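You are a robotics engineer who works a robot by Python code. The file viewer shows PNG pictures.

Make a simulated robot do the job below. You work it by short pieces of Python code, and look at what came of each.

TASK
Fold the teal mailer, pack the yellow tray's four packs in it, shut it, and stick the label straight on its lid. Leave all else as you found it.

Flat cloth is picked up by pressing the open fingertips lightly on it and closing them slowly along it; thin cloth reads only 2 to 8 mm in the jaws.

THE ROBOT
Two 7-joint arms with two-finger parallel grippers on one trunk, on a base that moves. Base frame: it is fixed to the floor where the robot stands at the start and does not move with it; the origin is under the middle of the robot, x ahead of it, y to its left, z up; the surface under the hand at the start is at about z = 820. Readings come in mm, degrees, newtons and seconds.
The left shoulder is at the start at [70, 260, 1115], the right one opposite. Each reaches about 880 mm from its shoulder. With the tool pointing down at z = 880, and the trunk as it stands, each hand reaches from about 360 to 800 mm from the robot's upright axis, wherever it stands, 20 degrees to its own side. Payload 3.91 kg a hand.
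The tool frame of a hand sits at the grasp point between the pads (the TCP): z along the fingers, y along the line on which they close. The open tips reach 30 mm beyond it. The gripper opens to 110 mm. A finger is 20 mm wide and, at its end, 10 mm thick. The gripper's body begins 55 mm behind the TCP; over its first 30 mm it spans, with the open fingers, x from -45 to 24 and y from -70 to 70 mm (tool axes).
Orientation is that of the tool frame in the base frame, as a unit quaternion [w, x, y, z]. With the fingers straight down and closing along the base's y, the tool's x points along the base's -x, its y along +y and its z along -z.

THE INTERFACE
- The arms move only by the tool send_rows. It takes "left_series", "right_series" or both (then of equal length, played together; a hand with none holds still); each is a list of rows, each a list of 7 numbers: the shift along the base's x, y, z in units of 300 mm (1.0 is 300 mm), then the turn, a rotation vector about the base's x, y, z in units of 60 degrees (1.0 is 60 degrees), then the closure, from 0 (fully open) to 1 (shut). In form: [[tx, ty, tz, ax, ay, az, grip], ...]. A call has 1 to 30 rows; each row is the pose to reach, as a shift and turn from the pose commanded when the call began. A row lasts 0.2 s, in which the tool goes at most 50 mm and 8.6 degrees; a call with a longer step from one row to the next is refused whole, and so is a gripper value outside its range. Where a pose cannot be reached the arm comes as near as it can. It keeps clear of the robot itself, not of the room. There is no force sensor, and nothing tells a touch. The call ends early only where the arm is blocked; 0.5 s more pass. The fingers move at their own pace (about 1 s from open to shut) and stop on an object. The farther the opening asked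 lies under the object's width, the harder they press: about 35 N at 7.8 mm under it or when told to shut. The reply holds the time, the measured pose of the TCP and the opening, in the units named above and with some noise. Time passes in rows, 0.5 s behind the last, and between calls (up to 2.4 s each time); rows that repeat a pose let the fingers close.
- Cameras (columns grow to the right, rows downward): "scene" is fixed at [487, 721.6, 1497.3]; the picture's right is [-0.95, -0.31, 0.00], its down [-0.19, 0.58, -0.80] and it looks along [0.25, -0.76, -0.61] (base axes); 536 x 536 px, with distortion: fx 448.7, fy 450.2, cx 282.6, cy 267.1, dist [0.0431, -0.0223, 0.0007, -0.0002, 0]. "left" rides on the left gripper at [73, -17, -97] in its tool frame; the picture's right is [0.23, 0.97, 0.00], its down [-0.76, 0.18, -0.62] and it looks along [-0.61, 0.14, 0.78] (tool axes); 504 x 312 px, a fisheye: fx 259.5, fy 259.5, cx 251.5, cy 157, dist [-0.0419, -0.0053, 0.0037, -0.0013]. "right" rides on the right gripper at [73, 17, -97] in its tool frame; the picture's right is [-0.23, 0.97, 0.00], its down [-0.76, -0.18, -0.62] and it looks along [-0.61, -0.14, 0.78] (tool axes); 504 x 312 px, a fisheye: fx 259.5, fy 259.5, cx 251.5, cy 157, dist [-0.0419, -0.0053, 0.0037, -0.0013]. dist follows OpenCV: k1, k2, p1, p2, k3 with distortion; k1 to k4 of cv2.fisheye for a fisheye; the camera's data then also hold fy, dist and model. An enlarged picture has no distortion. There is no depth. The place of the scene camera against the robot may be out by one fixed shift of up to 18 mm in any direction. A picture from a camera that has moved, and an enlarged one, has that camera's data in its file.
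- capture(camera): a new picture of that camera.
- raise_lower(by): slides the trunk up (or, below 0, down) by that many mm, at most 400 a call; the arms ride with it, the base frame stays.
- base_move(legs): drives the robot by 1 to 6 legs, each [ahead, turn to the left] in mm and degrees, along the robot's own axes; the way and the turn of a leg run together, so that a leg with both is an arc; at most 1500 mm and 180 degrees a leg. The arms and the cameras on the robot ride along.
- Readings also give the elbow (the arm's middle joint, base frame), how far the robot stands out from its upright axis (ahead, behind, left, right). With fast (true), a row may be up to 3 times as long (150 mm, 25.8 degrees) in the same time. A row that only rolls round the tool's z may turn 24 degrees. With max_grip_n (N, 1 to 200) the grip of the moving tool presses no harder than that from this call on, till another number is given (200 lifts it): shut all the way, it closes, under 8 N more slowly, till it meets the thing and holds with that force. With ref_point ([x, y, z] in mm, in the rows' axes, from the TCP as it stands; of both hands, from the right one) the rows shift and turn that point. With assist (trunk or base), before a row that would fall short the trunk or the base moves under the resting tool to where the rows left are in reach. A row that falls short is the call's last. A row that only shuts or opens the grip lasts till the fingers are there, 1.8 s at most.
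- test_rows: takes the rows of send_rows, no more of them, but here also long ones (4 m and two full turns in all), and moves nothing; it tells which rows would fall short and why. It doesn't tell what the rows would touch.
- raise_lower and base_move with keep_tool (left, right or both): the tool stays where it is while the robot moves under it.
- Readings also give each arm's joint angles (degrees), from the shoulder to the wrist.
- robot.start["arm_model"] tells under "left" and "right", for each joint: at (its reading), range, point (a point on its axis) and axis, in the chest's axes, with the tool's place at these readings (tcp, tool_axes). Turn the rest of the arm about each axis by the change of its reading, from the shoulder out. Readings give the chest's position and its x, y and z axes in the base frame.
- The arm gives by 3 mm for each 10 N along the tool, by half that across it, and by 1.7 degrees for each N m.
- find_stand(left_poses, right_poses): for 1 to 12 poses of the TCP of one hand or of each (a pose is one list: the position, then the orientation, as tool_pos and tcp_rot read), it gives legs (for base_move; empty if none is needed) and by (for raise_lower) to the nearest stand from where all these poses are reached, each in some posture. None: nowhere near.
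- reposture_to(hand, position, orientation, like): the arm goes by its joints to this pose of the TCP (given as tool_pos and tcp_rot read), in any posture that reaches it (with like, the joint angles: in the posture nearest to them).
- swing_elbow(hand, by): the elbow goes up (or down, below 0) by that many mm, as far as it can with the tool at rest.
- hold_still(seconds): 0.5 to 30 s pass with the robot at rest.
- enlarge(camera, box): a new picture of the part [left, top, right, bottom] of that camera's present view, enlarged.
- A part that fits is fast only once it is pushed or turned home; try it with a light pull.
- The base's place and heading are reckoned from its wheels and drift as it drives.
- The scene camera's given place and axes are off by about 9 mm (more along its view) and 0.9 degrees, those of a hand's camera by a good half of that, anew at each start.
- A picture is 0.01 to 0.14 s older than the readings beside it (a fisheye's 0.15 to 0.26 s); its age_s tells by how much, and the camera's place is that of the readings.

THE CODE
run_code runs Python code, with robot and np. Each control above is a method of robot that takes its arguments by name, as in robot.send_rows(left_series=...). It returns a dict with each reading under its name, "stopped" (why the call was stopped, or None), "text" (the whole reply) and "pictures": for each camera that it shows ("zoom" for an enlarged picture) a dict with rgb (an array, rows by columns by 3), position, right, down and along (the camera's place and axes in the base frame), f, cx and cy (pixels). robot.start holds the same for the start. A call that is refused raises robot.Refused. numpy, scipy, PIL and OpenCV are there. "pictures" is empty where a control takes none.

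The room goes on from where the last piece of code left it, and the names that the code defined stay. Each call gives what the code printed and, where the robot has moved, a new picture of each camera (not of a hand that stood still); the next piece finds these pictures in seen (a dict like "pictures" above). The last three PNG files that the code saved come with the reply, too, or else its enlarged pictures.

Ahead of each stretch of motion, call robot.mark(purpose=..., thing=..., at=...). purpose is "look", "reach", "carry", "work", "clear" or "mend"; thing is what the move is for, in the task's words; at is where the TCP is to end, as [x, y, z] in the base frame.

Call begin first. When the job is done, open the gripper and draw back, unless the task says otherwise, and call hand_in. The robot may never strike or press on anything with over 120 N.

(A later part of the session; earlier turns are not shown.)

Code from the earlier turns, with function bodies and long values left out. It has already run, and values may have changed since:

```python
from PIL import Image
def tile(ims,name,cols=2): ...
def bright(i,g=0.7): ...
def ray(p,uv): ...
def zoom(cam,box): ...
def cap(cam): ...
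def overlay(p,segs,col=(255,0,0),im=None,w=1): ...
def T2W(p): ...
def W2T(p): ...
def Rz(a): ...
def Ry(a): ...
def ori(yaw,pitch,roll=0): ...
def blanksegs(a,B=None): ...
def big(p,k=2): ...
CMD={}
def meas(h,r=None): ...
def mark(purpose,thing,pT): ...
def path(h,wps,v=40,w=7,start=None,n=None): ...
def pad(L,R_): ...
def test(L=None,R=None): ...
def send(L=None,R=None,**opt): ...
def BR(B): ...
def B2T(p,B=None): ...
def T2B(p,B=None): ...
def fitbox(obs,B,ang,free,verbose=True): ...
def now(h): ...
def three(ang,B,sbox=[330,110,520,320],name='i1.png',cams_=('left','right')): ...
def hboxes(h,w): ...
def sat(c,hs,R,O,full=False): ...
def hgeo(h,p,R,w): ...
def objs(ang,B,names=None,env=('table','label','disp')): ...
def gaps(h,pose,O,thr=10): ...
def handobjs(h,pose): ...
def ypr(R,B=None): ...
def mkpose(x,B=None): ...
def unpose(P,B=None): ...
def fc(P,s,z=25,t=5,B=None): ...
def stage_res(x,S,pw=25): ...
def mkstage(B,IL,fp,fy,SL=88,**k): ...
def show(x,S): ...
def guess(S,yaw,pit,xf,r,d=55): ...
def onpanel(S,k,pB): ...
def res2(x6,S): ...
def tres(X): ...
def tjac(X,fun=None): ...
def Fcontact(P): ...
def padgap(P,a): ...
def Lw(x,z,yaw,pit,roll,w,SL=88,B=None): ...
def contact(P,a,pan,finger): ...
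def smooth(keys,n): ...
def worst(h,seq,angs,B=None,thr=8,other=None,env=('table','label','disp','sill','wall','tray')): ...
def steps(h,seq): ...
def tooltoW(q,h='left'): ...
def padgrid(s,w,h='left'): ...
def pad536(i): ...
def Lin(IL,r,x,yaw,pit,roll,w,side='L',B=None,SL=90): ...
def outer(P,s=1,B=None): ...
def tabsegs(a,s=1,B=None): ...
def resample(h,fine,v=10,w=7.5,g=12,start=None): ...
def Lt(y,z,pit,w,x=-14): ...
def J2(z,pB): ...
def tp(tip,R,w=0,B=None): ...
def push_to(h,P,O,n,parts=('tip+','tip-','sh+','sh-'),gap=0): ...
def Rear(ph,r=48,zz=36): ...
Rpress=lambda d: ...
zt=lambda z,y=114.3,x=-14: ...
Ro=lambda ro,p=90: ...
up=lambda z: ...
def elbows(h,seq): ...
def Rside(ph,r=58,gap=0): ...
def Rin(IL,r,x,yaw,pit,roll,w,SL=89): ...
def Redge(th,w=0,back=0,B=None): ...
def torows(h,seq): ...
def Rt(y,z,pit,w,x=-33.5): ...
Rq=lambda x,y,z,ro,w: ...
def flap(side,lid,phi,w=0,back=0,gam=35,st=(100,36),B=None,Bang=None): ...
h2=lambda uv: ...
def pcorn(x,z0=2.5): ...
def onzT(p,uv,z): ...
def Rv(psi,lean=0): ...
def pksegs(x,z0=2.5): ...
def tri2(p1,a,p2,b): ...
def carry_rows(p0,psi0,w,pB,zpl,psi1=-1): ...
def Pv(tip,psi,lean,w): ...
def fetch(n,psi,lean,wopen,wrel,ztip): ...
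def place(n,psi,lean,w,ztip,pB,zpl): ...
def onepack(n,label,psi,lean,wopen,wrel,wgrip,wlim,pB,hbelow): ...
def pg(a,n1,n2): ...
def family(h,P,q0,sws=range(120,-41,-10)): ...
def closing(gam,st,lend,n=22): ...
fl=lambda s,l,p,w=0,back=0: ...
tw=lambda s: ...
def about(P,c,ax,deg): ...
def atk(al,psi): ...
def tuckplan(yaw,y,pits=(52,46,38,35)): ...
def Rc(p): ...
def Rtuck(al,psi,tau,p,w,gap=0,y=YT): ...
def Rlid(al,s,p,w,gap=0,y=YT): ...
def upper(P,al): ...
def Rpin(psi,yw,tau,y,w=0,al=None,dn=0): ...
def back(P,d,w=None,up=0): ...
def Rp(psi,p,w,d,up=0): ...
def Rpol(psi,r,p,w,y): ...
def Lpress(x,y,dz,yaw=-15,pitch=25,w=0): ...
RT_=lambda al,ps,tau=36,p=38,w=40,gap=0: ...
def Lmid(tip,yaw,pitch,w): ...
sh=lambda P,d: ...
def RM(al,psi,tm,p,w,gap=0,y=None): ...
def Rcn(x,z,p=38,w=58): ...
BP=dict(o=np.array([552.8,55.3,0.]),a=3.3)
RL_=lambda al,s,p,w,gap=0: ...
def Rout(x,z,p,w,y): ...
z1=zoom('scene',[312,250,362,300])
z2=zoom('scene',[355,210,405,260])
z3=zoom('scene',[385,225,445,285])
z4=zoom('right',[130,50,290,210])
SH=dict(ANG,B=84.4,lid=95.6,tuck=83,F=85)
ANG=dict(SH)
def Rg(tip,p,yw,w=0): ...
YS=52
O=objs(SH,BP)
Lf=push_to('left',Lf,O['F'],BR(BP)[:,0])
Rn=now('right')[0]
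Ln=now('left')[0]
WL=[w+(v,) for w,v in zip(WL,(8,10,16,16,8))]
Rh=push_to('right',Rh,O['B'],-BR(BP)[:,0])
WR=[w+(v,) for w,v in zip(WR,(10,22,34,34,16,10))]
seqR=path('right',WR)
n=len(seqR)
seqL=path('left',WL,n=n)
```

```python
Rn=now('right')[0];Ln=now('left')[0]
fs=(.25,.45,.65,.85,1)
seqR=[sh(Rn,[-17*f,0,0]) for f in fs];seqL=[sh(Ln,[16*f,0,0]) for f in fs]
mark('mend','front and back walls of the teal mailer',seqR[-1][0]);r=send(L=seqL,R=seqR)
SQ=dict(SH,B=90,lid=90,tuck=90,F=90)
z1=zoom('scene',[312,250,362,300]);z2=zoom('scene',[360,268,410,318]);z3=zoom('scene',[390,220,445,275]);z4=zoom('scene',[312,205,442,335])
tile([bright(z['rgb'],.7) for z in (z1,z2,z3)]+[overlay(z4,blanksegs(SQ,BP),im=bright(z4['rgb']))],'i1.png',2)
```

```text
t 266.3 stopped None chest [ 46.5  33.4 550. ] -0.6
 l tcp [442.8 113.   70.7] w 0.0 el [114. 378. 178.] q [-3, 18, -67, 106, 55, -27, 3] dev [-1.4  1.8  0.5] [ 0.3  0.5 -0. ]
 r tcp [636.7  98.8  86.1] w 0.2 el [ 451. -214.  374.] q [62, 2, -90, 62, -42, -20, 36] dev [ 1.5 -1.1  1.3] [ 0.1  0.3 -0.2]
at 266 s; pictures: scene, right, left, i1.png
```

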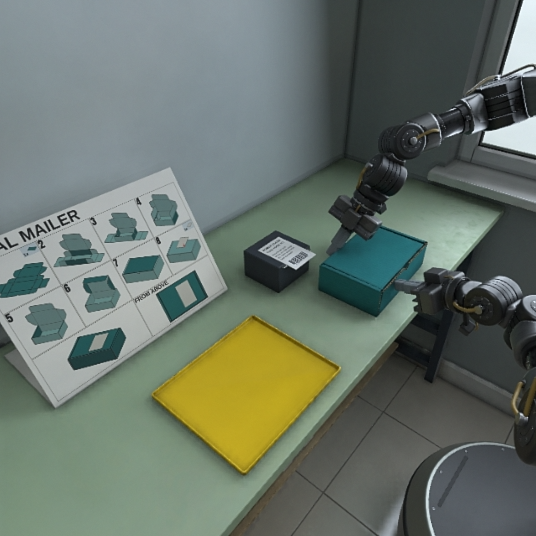

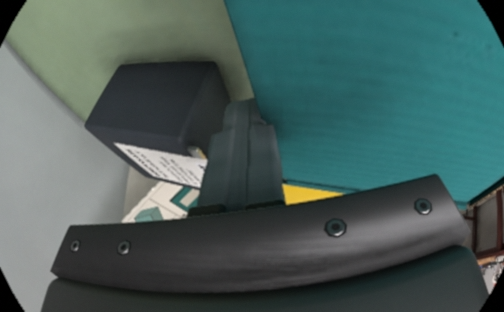

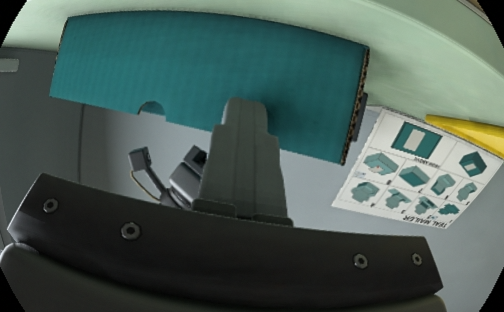

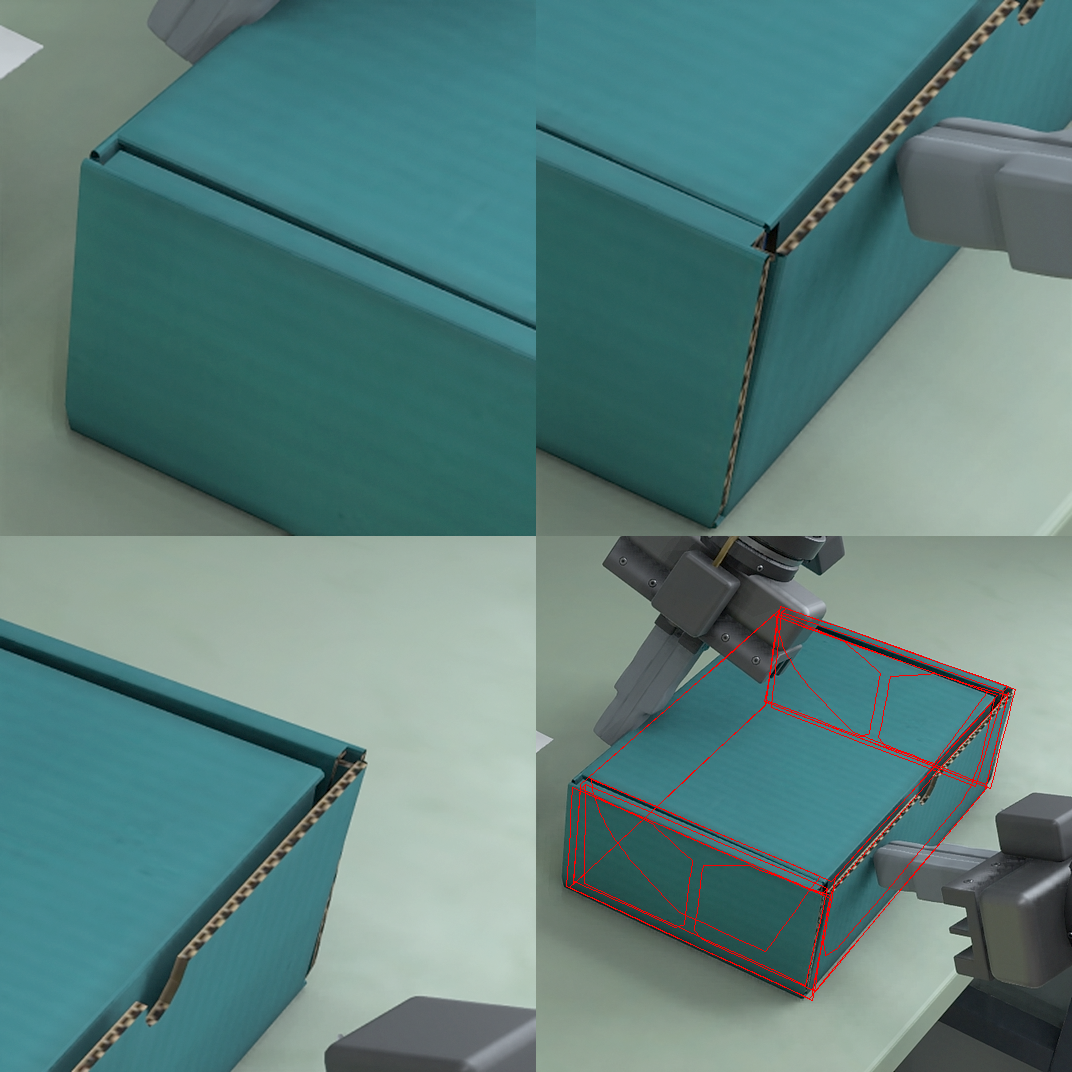

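```python
Rn=now('right')[0];Ln=now('left')[0]
fs=(.55,1)
seqR=[sh(Rn,[-2*f,0,0]) for f in fs];seqL=[sh(Ln,[4.5*f,0,0]) for f in fs]
mark('mend','front and back walls of the teal mailer',seqR[-1][0]);r=send(L=seqL,R=seqR)
z1=zoom('scene',[312,250,362,300]);z2=zoom('scene',[360,268,410,318]);z3=zoom('scene',[390,220,445,275]);z4=zoom('scene',[235,215,325,305])
tile([bright(z['rgb'],.7) for z in (z1,z2,z3)]+[z4['rgb']],'i1.png',2)
```

```text
t 267.1 stopped None chest [ 46.7  33.3 550. ] -0.6
 l tcp [447.1 114.1  71.7] w 0.0 el [115. 383. 180.] q [-3, 18, -66, 107, 55, -28, 3] dev [-1.5  2.6  1.5] [ 0.4  0.8 -0. ]
 r tcp [635.1  98.7  85.6] w 0.2 el [ 449. -214.  374.] q [62, 2, -90, 62, -42, -20, 36] dev [ 1.9 -1.1  0.8] [ 0.1  0.2 -0.2]
at 267 s; pictures: scene, left, i1.png
```

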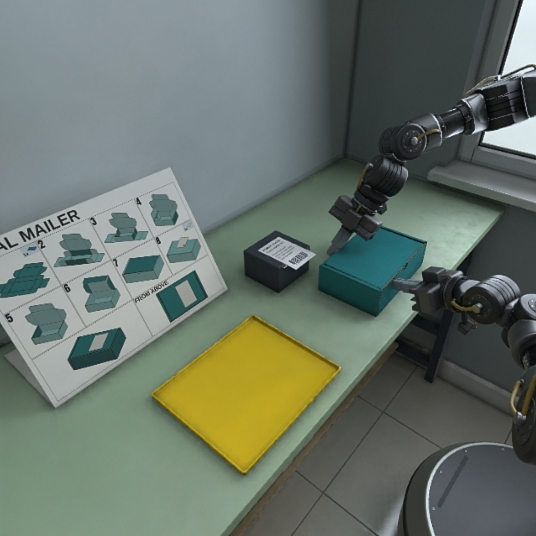

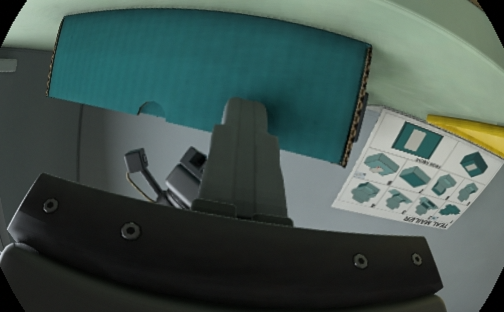

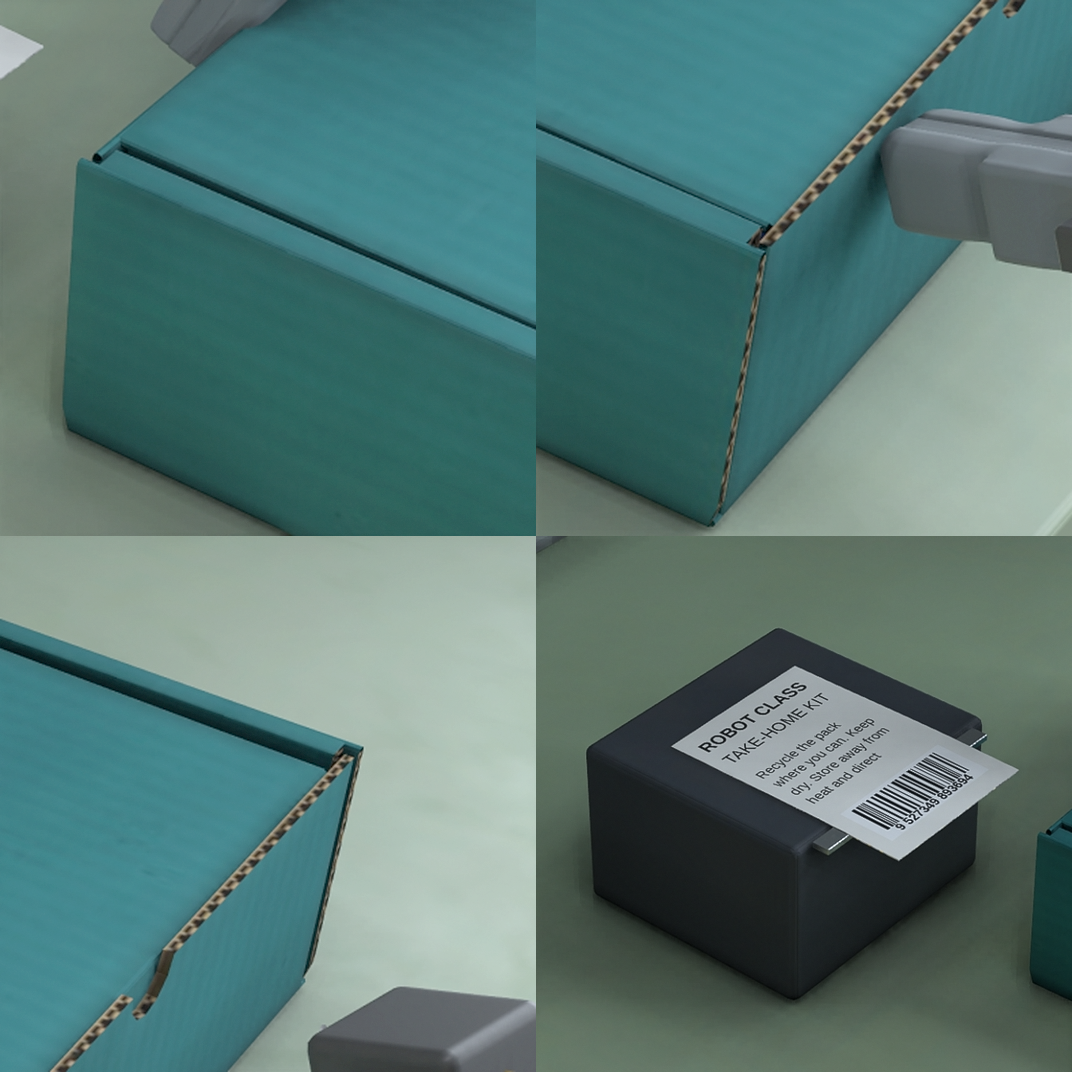

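```python
for uv in [(672,744-536),(796-0,666-536),(1019,770-536),(899,861-536)]:
    print(onzT(z4,(uv[0]-536,uv[1]),74.4).round(1))
print('bar',[onzT(z4,(u-536,v-536),73).round(1) for u,v in [(814,843),(829,851),(985,734)]])
BP=dict(o=np.array([556.3,55.6,0.]),a=3.3);ANG=dict(SQ)
RLB=Ry(10)@ori(-30,0,90);TIP=np.array([673,184,75.])
PG=(TIP-30*RLB[:,2],RLB,24);PS=back(PG,36)
O=objs(SQ,BP,env=('table','disp','tray'));print(gaps('left',PG,O,30),gaps('left',PS,O,30))
Ln=now('left')[0];Rn=now('right')[0]
def Lt(tip,yaw,pitch,roll,w): R=ori(yaw,pitch,roll);return np.array(tip,float)-30*R[:,2],R,w
print(ypr(RLB))
WL=[sh(Ln,[-11,0,2])+(9,),Lt([462,135,88],-15,22,16,0),Lt([515,190,112],-23,17,50,10),Lt([590,222,98],-29,11,82,24),PS+(14,)]
seqL=path('left',WL,v=32,w=7.5);n=len(seqL)
RW=Rg([42,-62,128],66,26,0)
WR=[sh(Rn,[9,0,2])+(9,),sh(Rn,[9,-4,32])+(20,),Rg([75,-5,120],68,25,0),RW+(22,)]
seqR=path('right',WR,v=30)
worst('left',seqL[1:],SQ,other=seqR[1:],thr=20);worst('right',seqR[1:],SQ,thr=12);print(n,len(seqR),test(L=seqL+[PG],R=seqR))
print(elbows('left',seqL+[PG]).round()[::3]);print(elbows('right',seqR).round()[::3])
```

```text
[770.8 225.9  74.4]
[770.4 151.2  74.4]
[656.4 151.   74.4]
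[655.1 227.2  74.4]
bar [array([687.5, 237.8,  73. ]), array([680., 238.,  73.]), array([682.7, 138.2,  73. ])]
{'tip+:B': 26.0, 'sh+:B': 23.6, 'tip-:B': 20.6, 'sh-:B': 20.1, 'tip-:lid': 28.6, 'sh-:lid': 28.6, 'body:eFL': 25.7, 'tip-:eBL': 21.6, 'sh-:eBL': 19.4, 'body:eBL': 24.3, 'tip+:SL': 25.5, 'sh+:SL': 23.1, 'tip-:SL': 19.6, 'sh-:SL': 14.7, 'rail:SL': 27.5, 'body:SL': 19.3, 'tip+:spL': 30.0, 'sh+:spL': 22.5, 'tip-:spL': 26.0, 'sh-:spL': 19.5, 'rail:spL': 29.0, 'body:spL': 20.8, 'sh+:IL': 25.5, 'tip-:IL': 24.7, 'sh-:IL': 22.8, 'body:IL': 25.5, 'tip-:dL': 28.6, 'sh-:dL': 28.6, 'rail:table': 20.7, 'tip+:disp': 11.6, 'tip-:disp': 14.2} {'tip+:B': 23.6, 'tip-:B': 20.6, 'tip-:lid': 28.6, 'tip-:eBL': 19.9, 'sh-:eBL': 29.3, 'tip+:SL': 23.1, 'sh+:SL': 26.1, 'tip-:SL': 15.1, 'sh-:SL': 24.4, 'tip+:spL': 22.5, 'sh+:spL': 25.8, 'tip-:spL': 19.5, 'sh-:spL': 25.9, 'tip+:IL': 25.5, 'tip-:IL': 23.0, 'tip-:dL': 28.6, 'rail:table': 26.1}
[-33.68   8.65  84.96]
left 19 rows {'tip+:F': (6.5, 0), 'tip-:F': (9.2, 0), 'tip+:lid': (11.5, 0), 'tip-:lid': (14.2, 0), 'tip+:tuck': (10.0, 0), 'tip-:tuck': (12.7, 0), 'tip+:SL': (18.3, 3), 'tip+:spL': (17.7, 4), 'tip+:IL': (18.8, 4), 'tip-:eFL': (20.0, 4), 'tip-:SL': (15.1, 18), 'tip-:spL': (15.7, 5), 'tip-:IL': (17.2, 5), 'tip+:label': (12.4, 18), 'tip-:eBL': (19.9, 18), 'tip-:label': (10.9, 18)}
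right 7 rows {'tip+:B': (11.7, 0)}
20 8 every row is in reach
[[106. 378. 180.  -4.  17. -67. 106.  55. -26.   3.   0.]
 [113. 427. 194.  -2.  25. -69. 114.  55. -27. -11.   0.]
 [140. 481. 220.   2.  34. -71. 117.  49. -26. -20.   0.]
 [175. 519. 250.   9.  41. -72. 114.  41. -23. -25.   0.]
 [206. 536. 272.  16.  44. -74. 105.  36. -13. -35.   0.]
 [232. 527. 274.  21.  42. -75.  94.  33.  -5. -39.   0.]
 [254. 503. 265.  24.  38. -75.  86.  31.  -1. -39.   0.]]
[[ 454. -212.  376.   63.    2.  -89.   61.  -42.  -20.   35.    0.]
 [ 461. -267.  395.   65.   11.  -86.   77.  -48.  -24.   42.    0.]
 [ 441. -349.  395.   64.   23.  -86.   94.  -47.  -28.   43.    0.]]
at 267 s; pictures: scene
```

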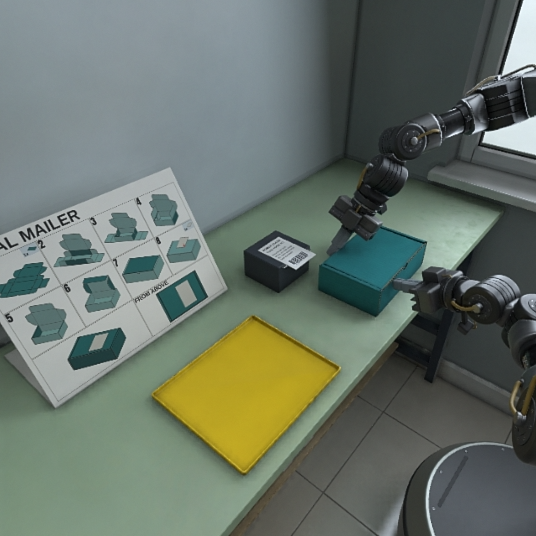

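```python
TIP=np.array([670.5,184.5,75.]);PG=(TIP-30*RLB[:,2],RLB,24);PS=back(PG,33)
def Lpl(tipB,p,w=0,da=0): R=BR(BP)@Rz(da)@Ry(p)@ori(-30,0,90);return B2T(tipB,BP)-30*R[:,2],R,w
for p,z in ((0,92),(10,88),(25,86)):
    P=Lpl([-40.5,-4.5,z],p);O=objs(SQ,BP,env=('table',));O.update(handobjs('right',Rg([46,0,75],66,26)))
    print(p,gaps('left',P,O,15),test(L=[P]),elbows('left',[PG,P]).round()[-1])
WL=[sh(Ln,[-11,0,2])+(9,),Lt([462,135,88],-15,22,16,0),Lt([515,192,112],-24,17,48,10),Lt([588,224,96],-31,11,78,24),PS+(18,)]
seqL=path('left',WL,v=34,w=8);print(len(seqL));steps('left',seqL)
worst('left',seqL[1:],SQ,other=seqR[1:],thr=15)
```

```text
0 {'tip-:F': 9.5, 'sh-:F': 3.5, 'tip-:lid': 8.0, 'sh-:lid': 2.0, 'tip-:tuck': 9.5, 'sh-:tuck': 3.5} every row is in reach [210. 389. 194.  14.  19. -87.  88.  57.  -3. -65.   0.]
10 {'tip-:F': 11.0, 'sh-:F': 5.0, 'tip+:lid': 13.1, 'tip-:lid': 3.3, 'sh-:lid': 0.7, 'tip-:tuck': 10.4, 'sh-:tuck': 4.4} every row is in reach [216. 403. 200.  15.  21. -86.  95.  52. -14. -63.   0.]
25 {'sh-:F': 10.2, 'tip+:lid': 9.9, 'tip-:lid': 0.8, 'sh-:lid': 3.4, 'tip-:tuck': 14.7, 'sh-:tuck': 8.7} every row is in reach [233. 421. 212.  18.  24. -84. 105.  43. -32. -55.   0.]
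19
max step 18.8 8.4
left 18 rows {'tip+:F': (6.4, 0), 'tip-:F': (9.1, 0), 'tip+:lid': (11.4, 0), 'tip-:lid': (14.1, 0), 'tip+:tuck': (9.9, 0), 'tip-:tuck': (12.6, 0), 'tip-:SL': (14.2, 17), 'tip+:label': (11.9, 17), 'tip-:label': (10.8, 17)}
at 267 s; pictures: scene
```

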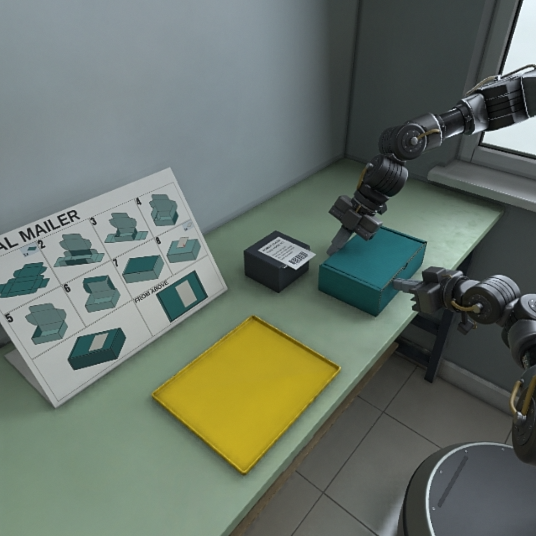

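```python
ws=[P[2] for P in seqL];seqL=[(p,R,0 if w<4 else 12 if w<18 else 24) for p,R,w in seqL]
mark('clear','teal mailer',seqL[1][0]);
Lp_,Rp_=pad(seqL,seqR)
mark('reach','label',seqL[-1][0]);r=send(L=seqL,R=seqR)
LABC=np.array([[655.6,226.8,74.4],[656.4,150.8,74.4],[770.4,151.5,74.4],[770.3,226.6,74.4]])
lsegs=lambda C:[T2W(np.r_[C,C[:1]])]
pl=big(cap('left'));zs=zoom('scene',[240,205,440,405]);zl=zoom('left',[170,20,330,180])
T=np.zeros((624+536,1072,3),np.uint8);T[:624,:1008]=overlay(pl,lsegs(LABC)+blanksegs(SQ,BP),im=bright(pl['rgb'],.8));T[624:,:536]=overlay(zs,lsegs(LABC),im=bright(zs['rgb']));T[624:624+504,536:1040]=overlay(zl,lsegs(LABC),im=bright(zl['rgb']));Image.fromarray(T).save('i1.png')
```

```text
t 271.7 stopped None chest [ 46.3  34.4 549.5] -0.6
 l tcp [618.6 218.4  86.1] w 24.2 el [260. 493. 259.] q [24, 37, -74, 84, 30, 0, -38] dev [1.8 2.4 1.6] [ 0.  -0.2  0.3]
 r tcp [589.9 -15.5 153.1] w 0.2 el [ 430. -366.  397.] q [65, 26, -87, 97, -46, -27, 43] dev [-1.7  2.2  0.4] [0.1 0.6 0.4]
at 272 s; pictures: scene, right, left, i1.png
```

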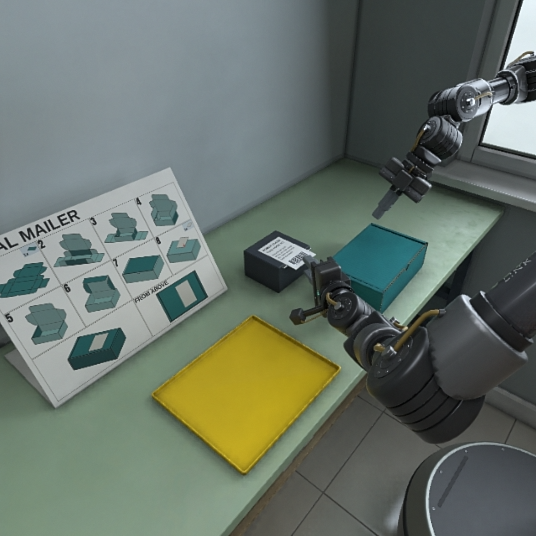

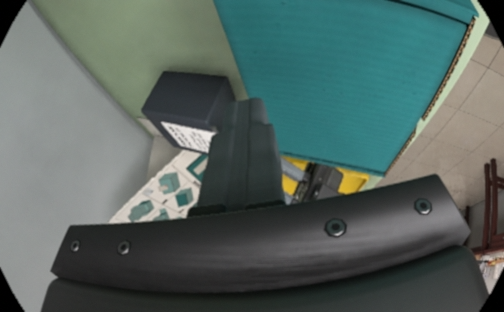

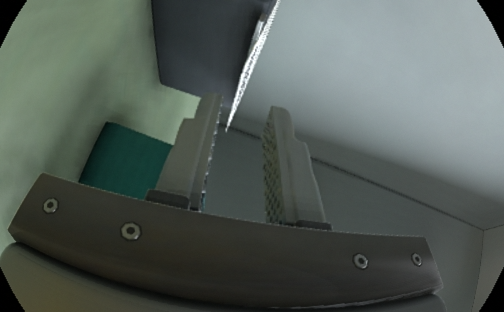

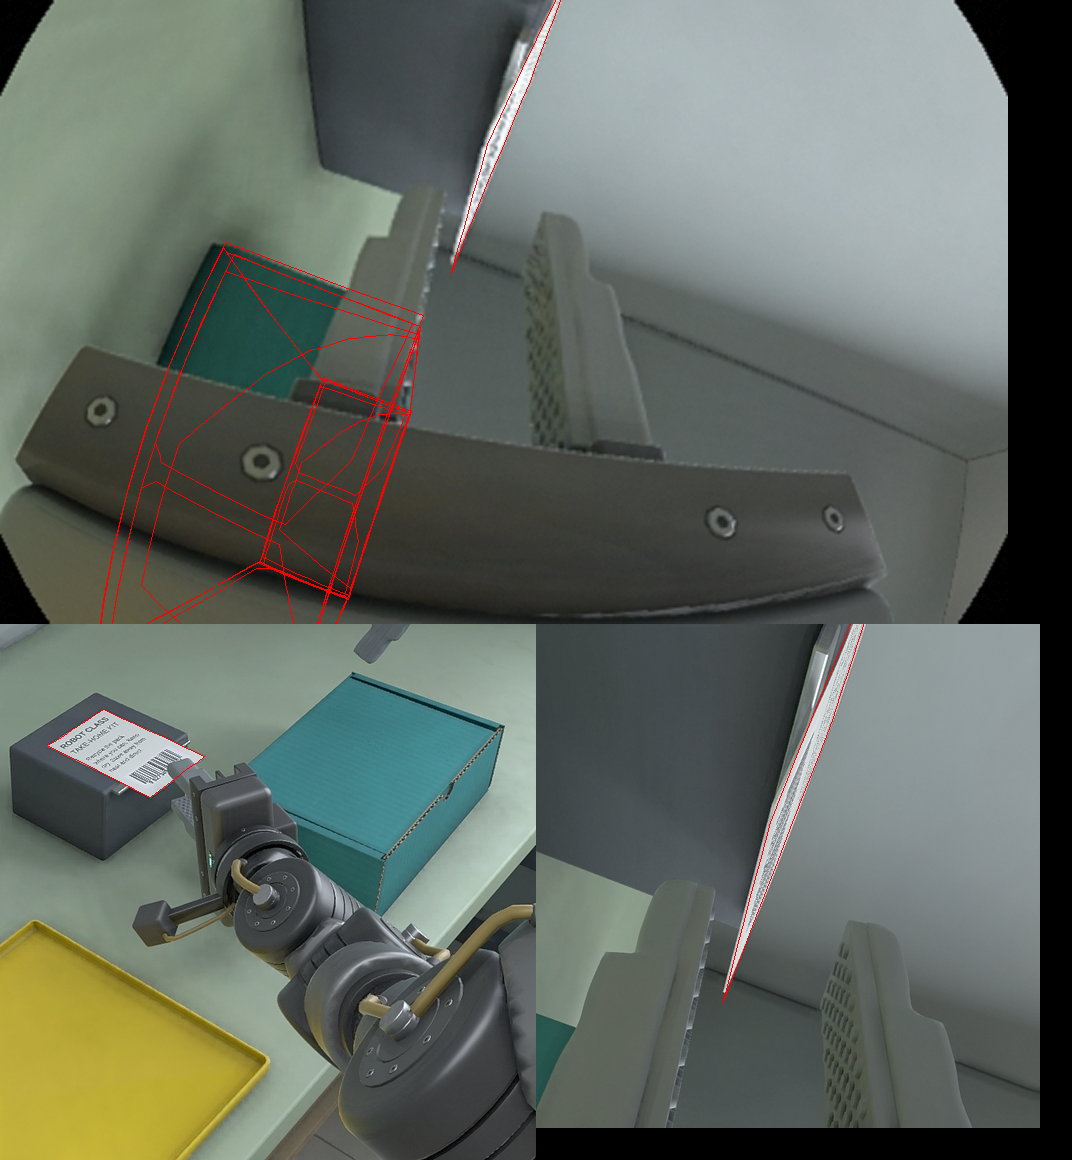

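```python
PG=(TIP-30*RLB[:,2]+[-1,-2,-1.3],RLB,24)
seq=path('left',[back(PG,8,24),(PG[0],PG[1],12)],v=13)+[(PG[0],PG[1],0)]
seq=[(p,R,24 if w>19 else w) for p,R,w in seq];print([(P[0].round().tolist(),round(P[2])) for P in seq])
mark('reach','label',PG[0]);r=send(L=seq)
G0=meas('left');print(G0[0]+30*G0[1][:,2])
zs=zoom('scene',[250,215,340,305]);zl=zoom('left',[150,0,330,180]);zr=zoom('right',[130,60,260,190])
tile([overlay(zs,lsegs(LABC),im=bright(zs['rgb'])),overlay(zl,lsegs(LABC),im=bright(zl['rgb'])),bright(zr['rgb'])],'i1.png',3)
```

```text
[([625.0, 209.0, 82.0], 24), ([634.0, 203.0, 80.0], 24), ([644.0, 198.0, 78.0], 12), ([644.0, 198.0, 78.0], 0)]
t 273.1 stopped None chest [ 45.1  33.7 549. ] -0.6
 l tcp [643.7 198.5  82.1] w 0.2 el [283. 469. 256.] q [28, 32, -75, 77, 30, 1, -37] dev [-0.2  1.   3.8] [-0.2 -0.8  0.3]
[669.42 183.62  77.98]
at 273 s; pictures: scene, left, i1.png
```

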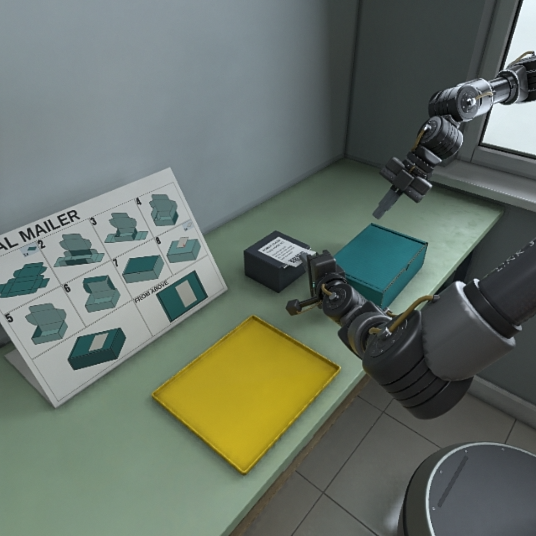

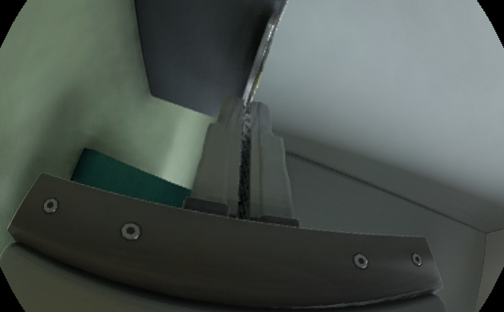

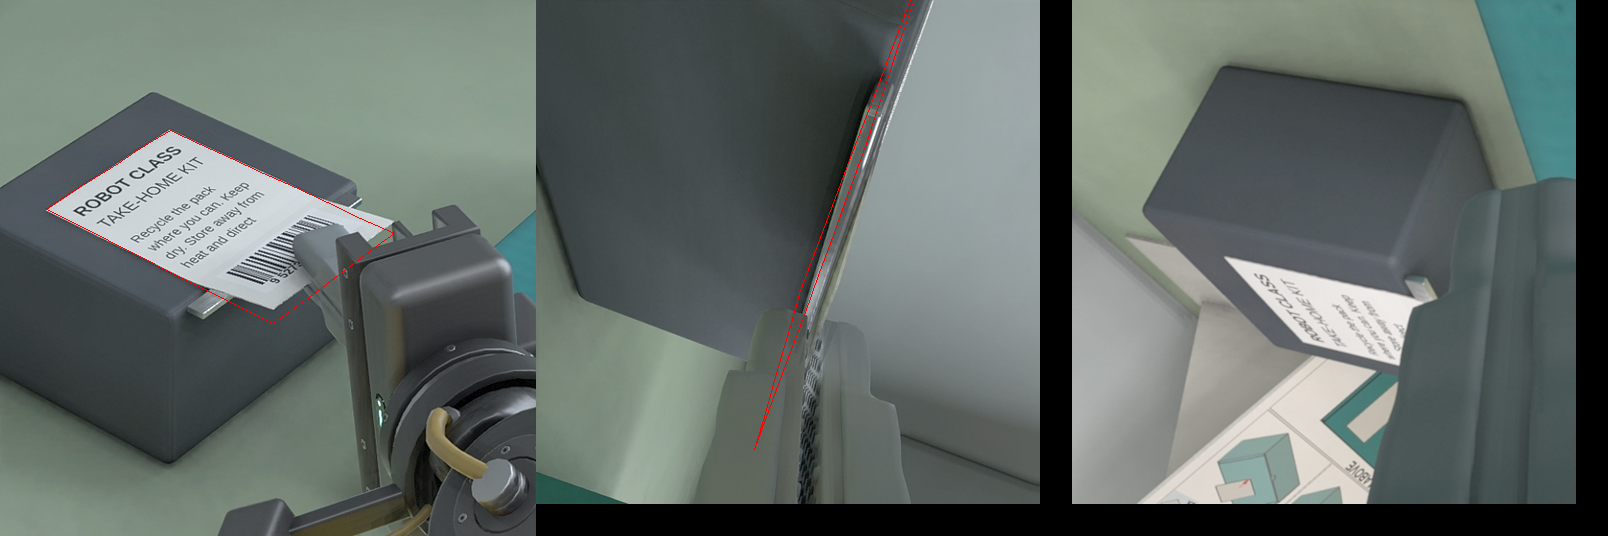

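```python
def Lg(tip,p,w=0,da=0): R=Rz(da)@Ry(p)@ori(-30,0,90);return np.array(tip,float)-30*R[:,2],R,w
T0=CMD['left'][0]+30*CMD['left'][1][:,2]
seq=path('left',[Lg(T0+[0,0,12],14),Lg(T0+[0,0,30],18)],v=8)
mark('carry','label',seq[-1][0]);r=send(L=seq)
zs=zoom('scene',[240,200,340,300]);zl=zoom('left',[130,0,350,220]);zr=zoom('right',[130,60,260,190])
tile([overlay(zs,lsegs(LABC),im=bright(zs['rgb'])),overlay(zl,lsegs(LABC),im=bright(zl['rgb'])),bright(zr['rgb'])],'i1.png',3)
```

```text
t 274.6 stopped None chest [ 45.4  35.1 550.6] -0.6
 l tcp [644.6 198.4 112.5] w 0.1 el [292. 499. 283.] q [31, 38, -74, 89, 21, -12, -32] dev [-0.2  0.9  0.7] [ 0.5 -0.3  0.3]
at 275 s; pictures: scene, left, i1.png
```

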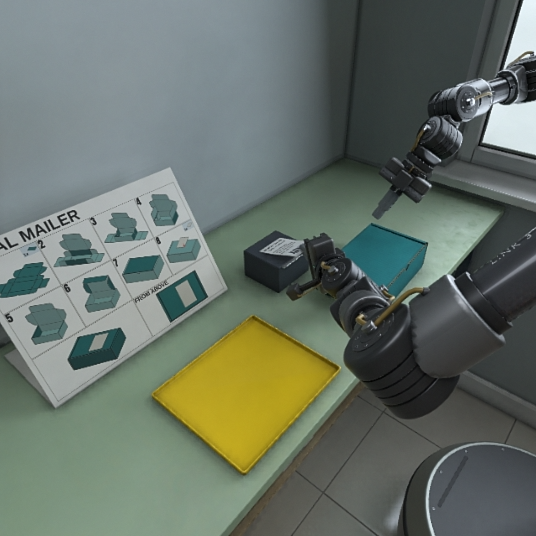

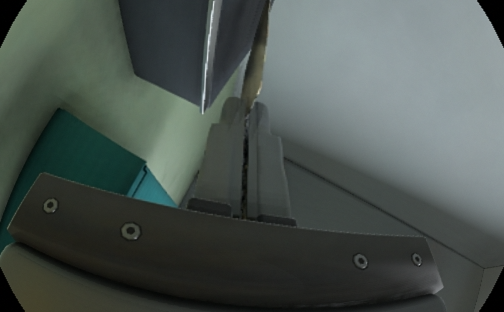

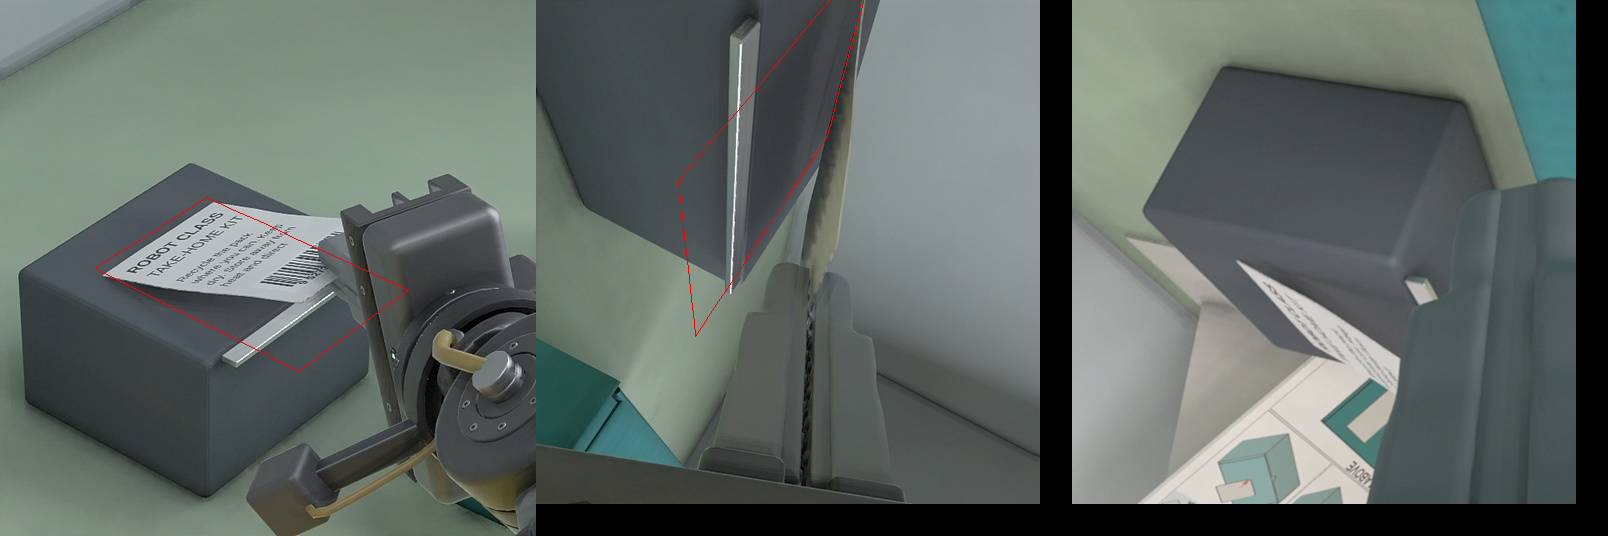

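```python
seq=path('left',[Lg([664,176,126],13),Lg([652,160,146],8)],v=14)
mark('carry','label',seq[-1][0]);r=send(L=seq)
zs=zoom('scene',[250,170,380,300]);zl=zoom('left',[100,0,350,250]);zr=zoom('right',[100,50,300,250])
tile([bright(zs['rgb']),bright(zl['rgb']),bright(zr['rgb'])],'i1.png',3)
```

```text
t 275.8 stopped None chest [ 45.4  34.7 550.6] -0.6
 l tcp [626.2 175.9 150.6] w 0.1 el [281. 491. 268.] q [28, 36, -74, 95, 30, -11, -43] dev [-0.1  0.9  0.9] [ 0.2 -0.1  0.4]
at 276 s; pictures: scene, left, i1.png
```

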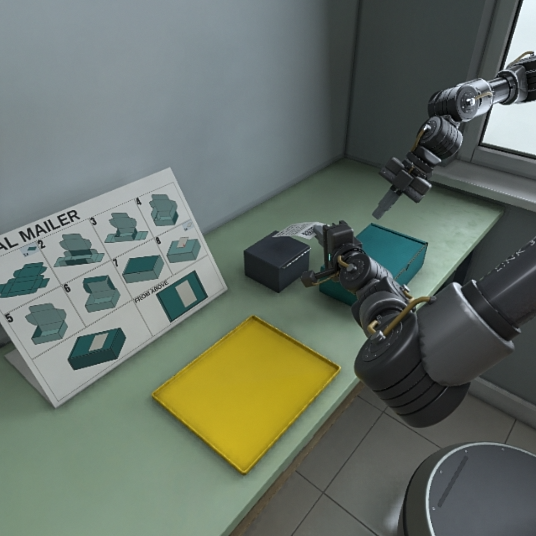

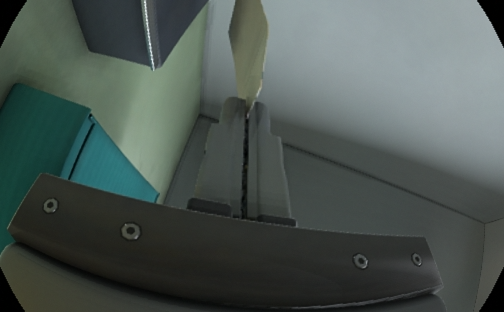

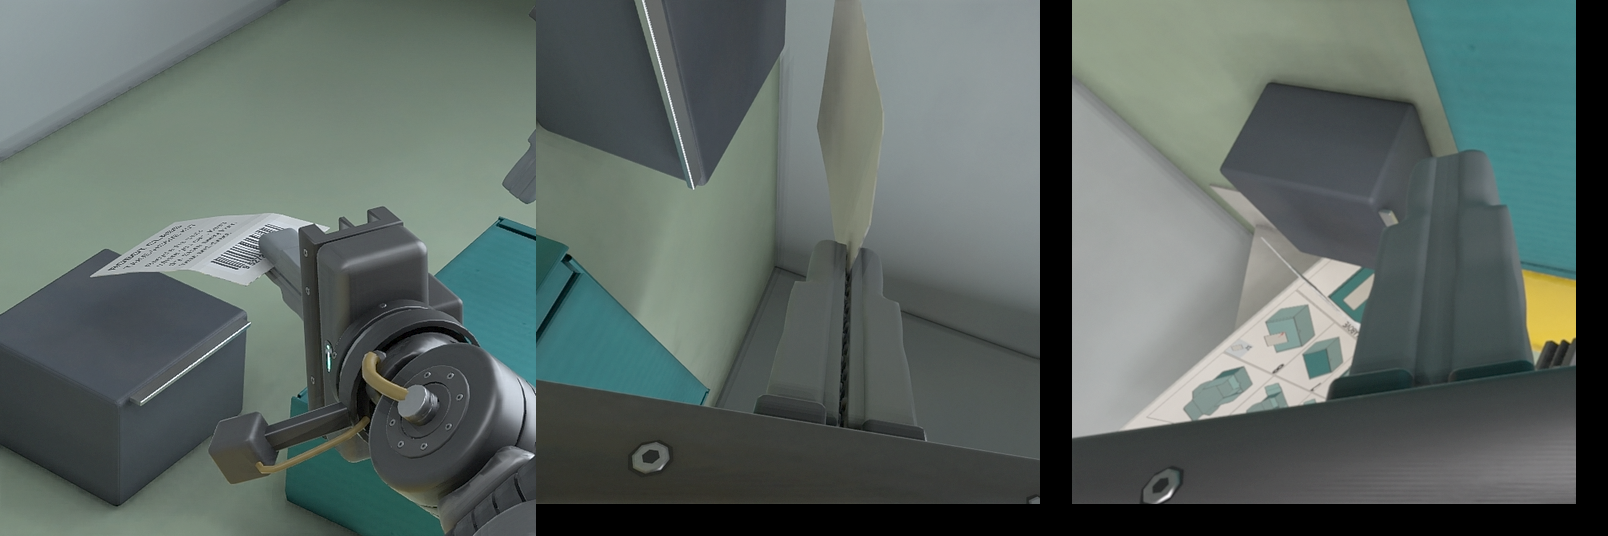

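```python
G1=meas('left');tip1=G1[0]+30*G1[1][:,2];print(tip1)
def onv(p,uv,v):
    o=W2T(p['position']);d=W2T(p['position']+ray(p,uv))-o;return o+d*(v-o[1])/d[1]
dv=tip1[1]-183.6
for n,uv,v in [('farL',(90,277),226.6),('farR',(175,222),151.5),('nearL',(248,286),226.8),('kinkL',(185,270),226.7),('kinkR',(270,213),151)]:
    print(n,(onv(zs,uv,v+dv)-tip1).round(1))
t=tri2(zs,(175,222),zl,(817-536,127));print(t, W2T(t[0] if isinstance(t,tuple) else t)-tip1)
```

```text
[652.05 161.07 146.92]
farL [ 94.   43.  -37.6]
farR [ 94.  -32.1 -36.5]
nearL [-14.5  43.2   3. ]
kinkL [27.  43.1 -4.7]
kinkR [ 27.5 -32.6  -4.5]
(array([742.62, 135.68, 114.15]), np.float64(3.2022766731903602)) [ -13.63  241.8  -853.71]
at 276 s; pictures: none, as the robot has not moved
```

```python
HV=Lpl([-35,-6.3,122],8)
seq=path('left',[Lg([590,108,147],8,da=1.6),Lpl([-27,3,143],8)+(22,),HV+(11,)],v=26)
Rm=meas('right')+(0,)
worst('left',seq,SQ,other=[Rm],thr=22);print(len(seq),test(L=seq))
mark('carry','label',seq[-1][0]);r=send(L=seq)
zs=zoom('scene',[315,205,435,325]);pr=big(cap('right'));zl=zoom('left',[100,0,350,250])
T=np.zeros((624+536,1072,3),np.uint8);T[:624,:1008]=overlay(pr,blanksegs(SQ,BP),im=bright(pr['rgb'],.9));T[624:,:536]=overlay(zs,blanksegs(SQ,BP),im=zs['rgb']);T[624:624+504,536:1040]=overlay(zl,blanksegs(SQ,BP),im=bright(zl['rgb']));Image.fromarray(T).save('i1.png')
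```

```text
left 10 rows {'rail:lid': (14.6, 5), 'rail:SL': (17.7, 2), 'rail:spL': (16.2, 2), 'rail:IL': (17.4, 3), 'rail:dL': (17.6, 3), 'rail:F': (16.1, 5), 'rail:tuck': (16.1, 5)}
10 every row is in reach
t 278.2 stopped None chest [ 45.8  34.9 550.8] -0.6
 l tcp [495.2  62.  126.9] w 0.1 el [209. 406. 198.] q [13, 22, -80, 102, 50, -16, -70] dev [0.  1.2 1.2] [-0.  -0.1  0.5]
at 278 s; pictures: scene, left, i1.png
```

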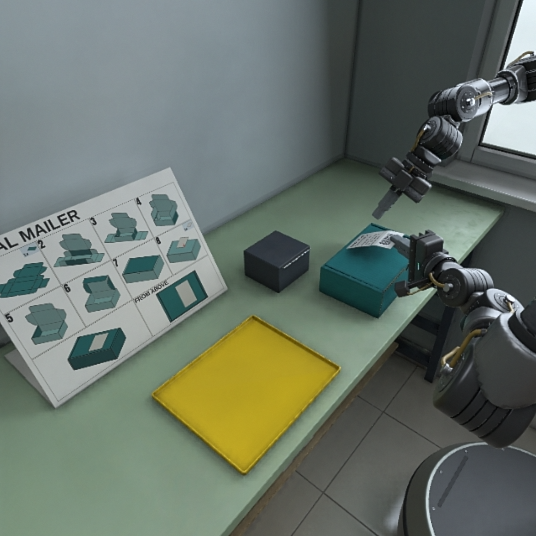

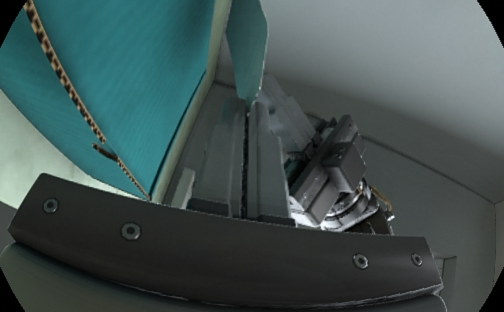

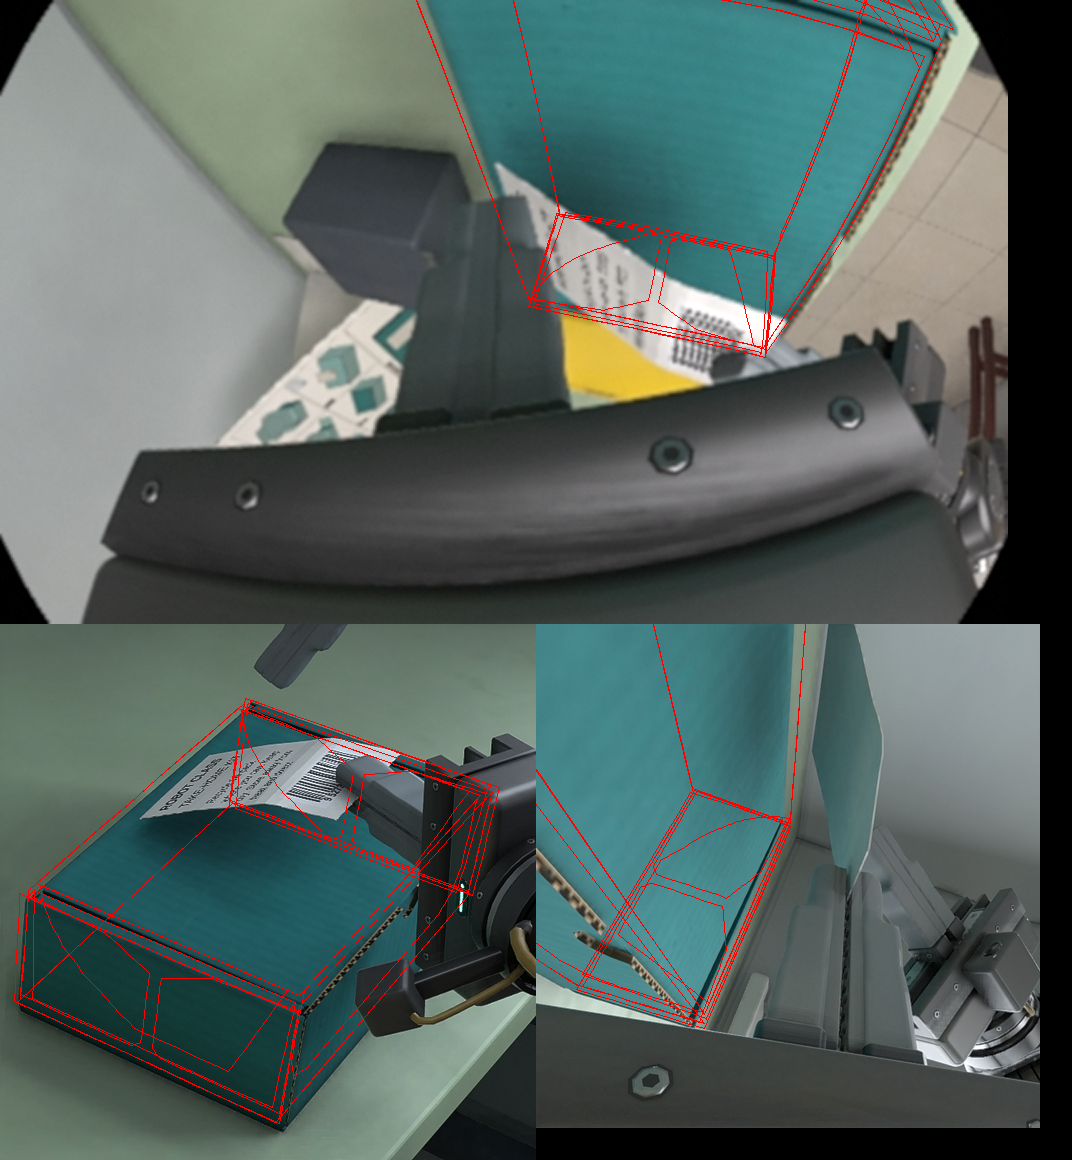

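```python
za=zoom('scene',[315,215,400,300]);zb=zoom('scene',[350,255,415,320]);zc=zoom('right',[200,0,400,200]);zd=zoom('right',[330,0,504,174])
tile([bright(za['rgb'],.85),bright(zb['rgb'],.7),bright(zc['rgb'],.85),bright(zd['rgb'],.85)],'i1.png',2)
```

```text
at 278 s; pictures: i1.png
```

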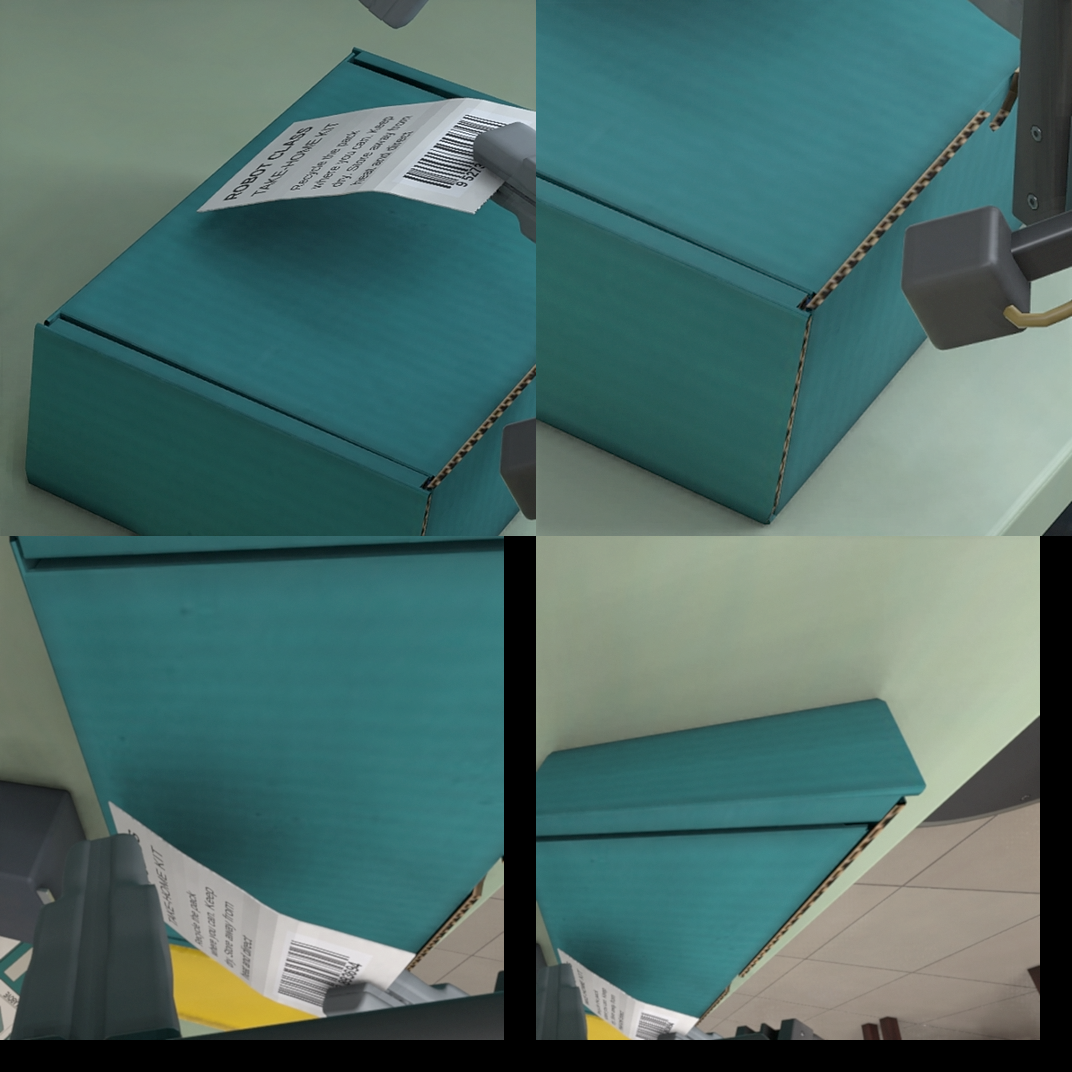

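```python
obs=[(za,'B',(146,114,0),(48,323)),(za,'B',(146,-114,0),(353,54)),(za,'SL',(77,117.3,-1.5),(28,483)),(zb,'SL',(-77,117.3,-1.5),(768-536,523)),(zb,'F',(-146,114,0),(812-536,305)),(zb,'lid',(292.5,106.5,0),(810-536,296)),(zb,'SL',(-77,188.5,-1.5),(806-536,318)),
(zd,'SR',(-77,-188.5,-1.5),(925-536,792-536)),(zd,'SR',(-77,-117.3,-1.5),(880-536,700-536)),(zd,'F',(-146,-114,0),(902-536,805-536)),(zd,'lid',(292.5,-106.5,0),(870-536,829-536)),(zc,'lid',(146,-106.5,0),(30,573-536))]
Bf,Af=fitbox(obs,BP,SQ,['u','v','a','B','lid','F']);print(180-Af['B']-Af['lid'])
Bs,As=fitbox(obs[:7],BP,SQ,['u','v','a','B','lid','F'])
G1=meas('left');tip1=G1[0]+30*G1[1][:,2];print(T2B(tip1,Bf))
def ony(p,uv,y,B):
    o=T2B(W2T(p['position']),B);d=T2B(W2T(p['position']+ray(p,uv)),B)-o;return o+d*(y-o[1])/d[1]
ty=T2B(tip1,Bf)[1]
for n,uv,y in [('farL',(198,211),43.1),('farR',(293,121),-32.3),('nearL',(476,213),43.1),('kinkL',(372,191),43.1),('kinkR',(453,99),-32.3)]: print(n,ony(za,uv,ty+y,Bf).round(1))
t=tri2(za,(293,121),zc,(110,801-536));print('farR tri',T2B(t[0],Bf).round(1),t[1])
t=tri2(za,(453,99),zc,(265,905-536));print('kinkR tri',T2B(t[0],Bf).round(1),t[1])
print('lid edge angles (scene)',[round(float(np.degrees(np.arctan2(*(onzT(za,b,73.5)-onzT(za,a,73.5))[[1,0]]))),1) for a,b in [((430,478),(62,317)),((48,323),(353,54))]])
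print('label far edge, kink',[round(float(np.degrees(np.arctan2(*(onzT(za,b,z)-onzT(za,a,z))[[1,0]]))),1) for a,b,z in [((198,211),(293,121),86),((372,191),(453,99),118)]])
```

```text
{'u': 553.1, 'v': 56.4, 'a': 3.5, 'B': 91.4, 'lid': 90.3, 'F': 89.6} res [1.3 0.4 2.8 0.7 0.7 1.1 0.2 1.3 0.9 2.  0.9 2.1]
-1.67018542608065
{'u': 551.8, 'v': 57.2, 'a': 3.2, 'B': 90.3, 'lid': 91.2, 'F': 89.8} res [0.9 0.4 2.1 1.  0.1 0.3 0.8]
[-31.6   -5.84 123.3 ]
farL [58.8 37.3 83.7]
farR [ 60.5 -38.1  83.8]
nearL [-45.8  37.3 126.3]
kinkL [ -7.3  37.3 119.6]
kinkR [ -1.7 -38.1 117.5]
farR tri [ 61.1 -38.   84.4] 1.6938118509256066
kinkR tri [ -1.  -38.7 117.2] 0.9102638666153231
lid edge angles (scene) [2.6, -86.6]
label far edge, kink [-85.2, -83.1]
at 278 s; pictures: none, as the robot has not moved
```

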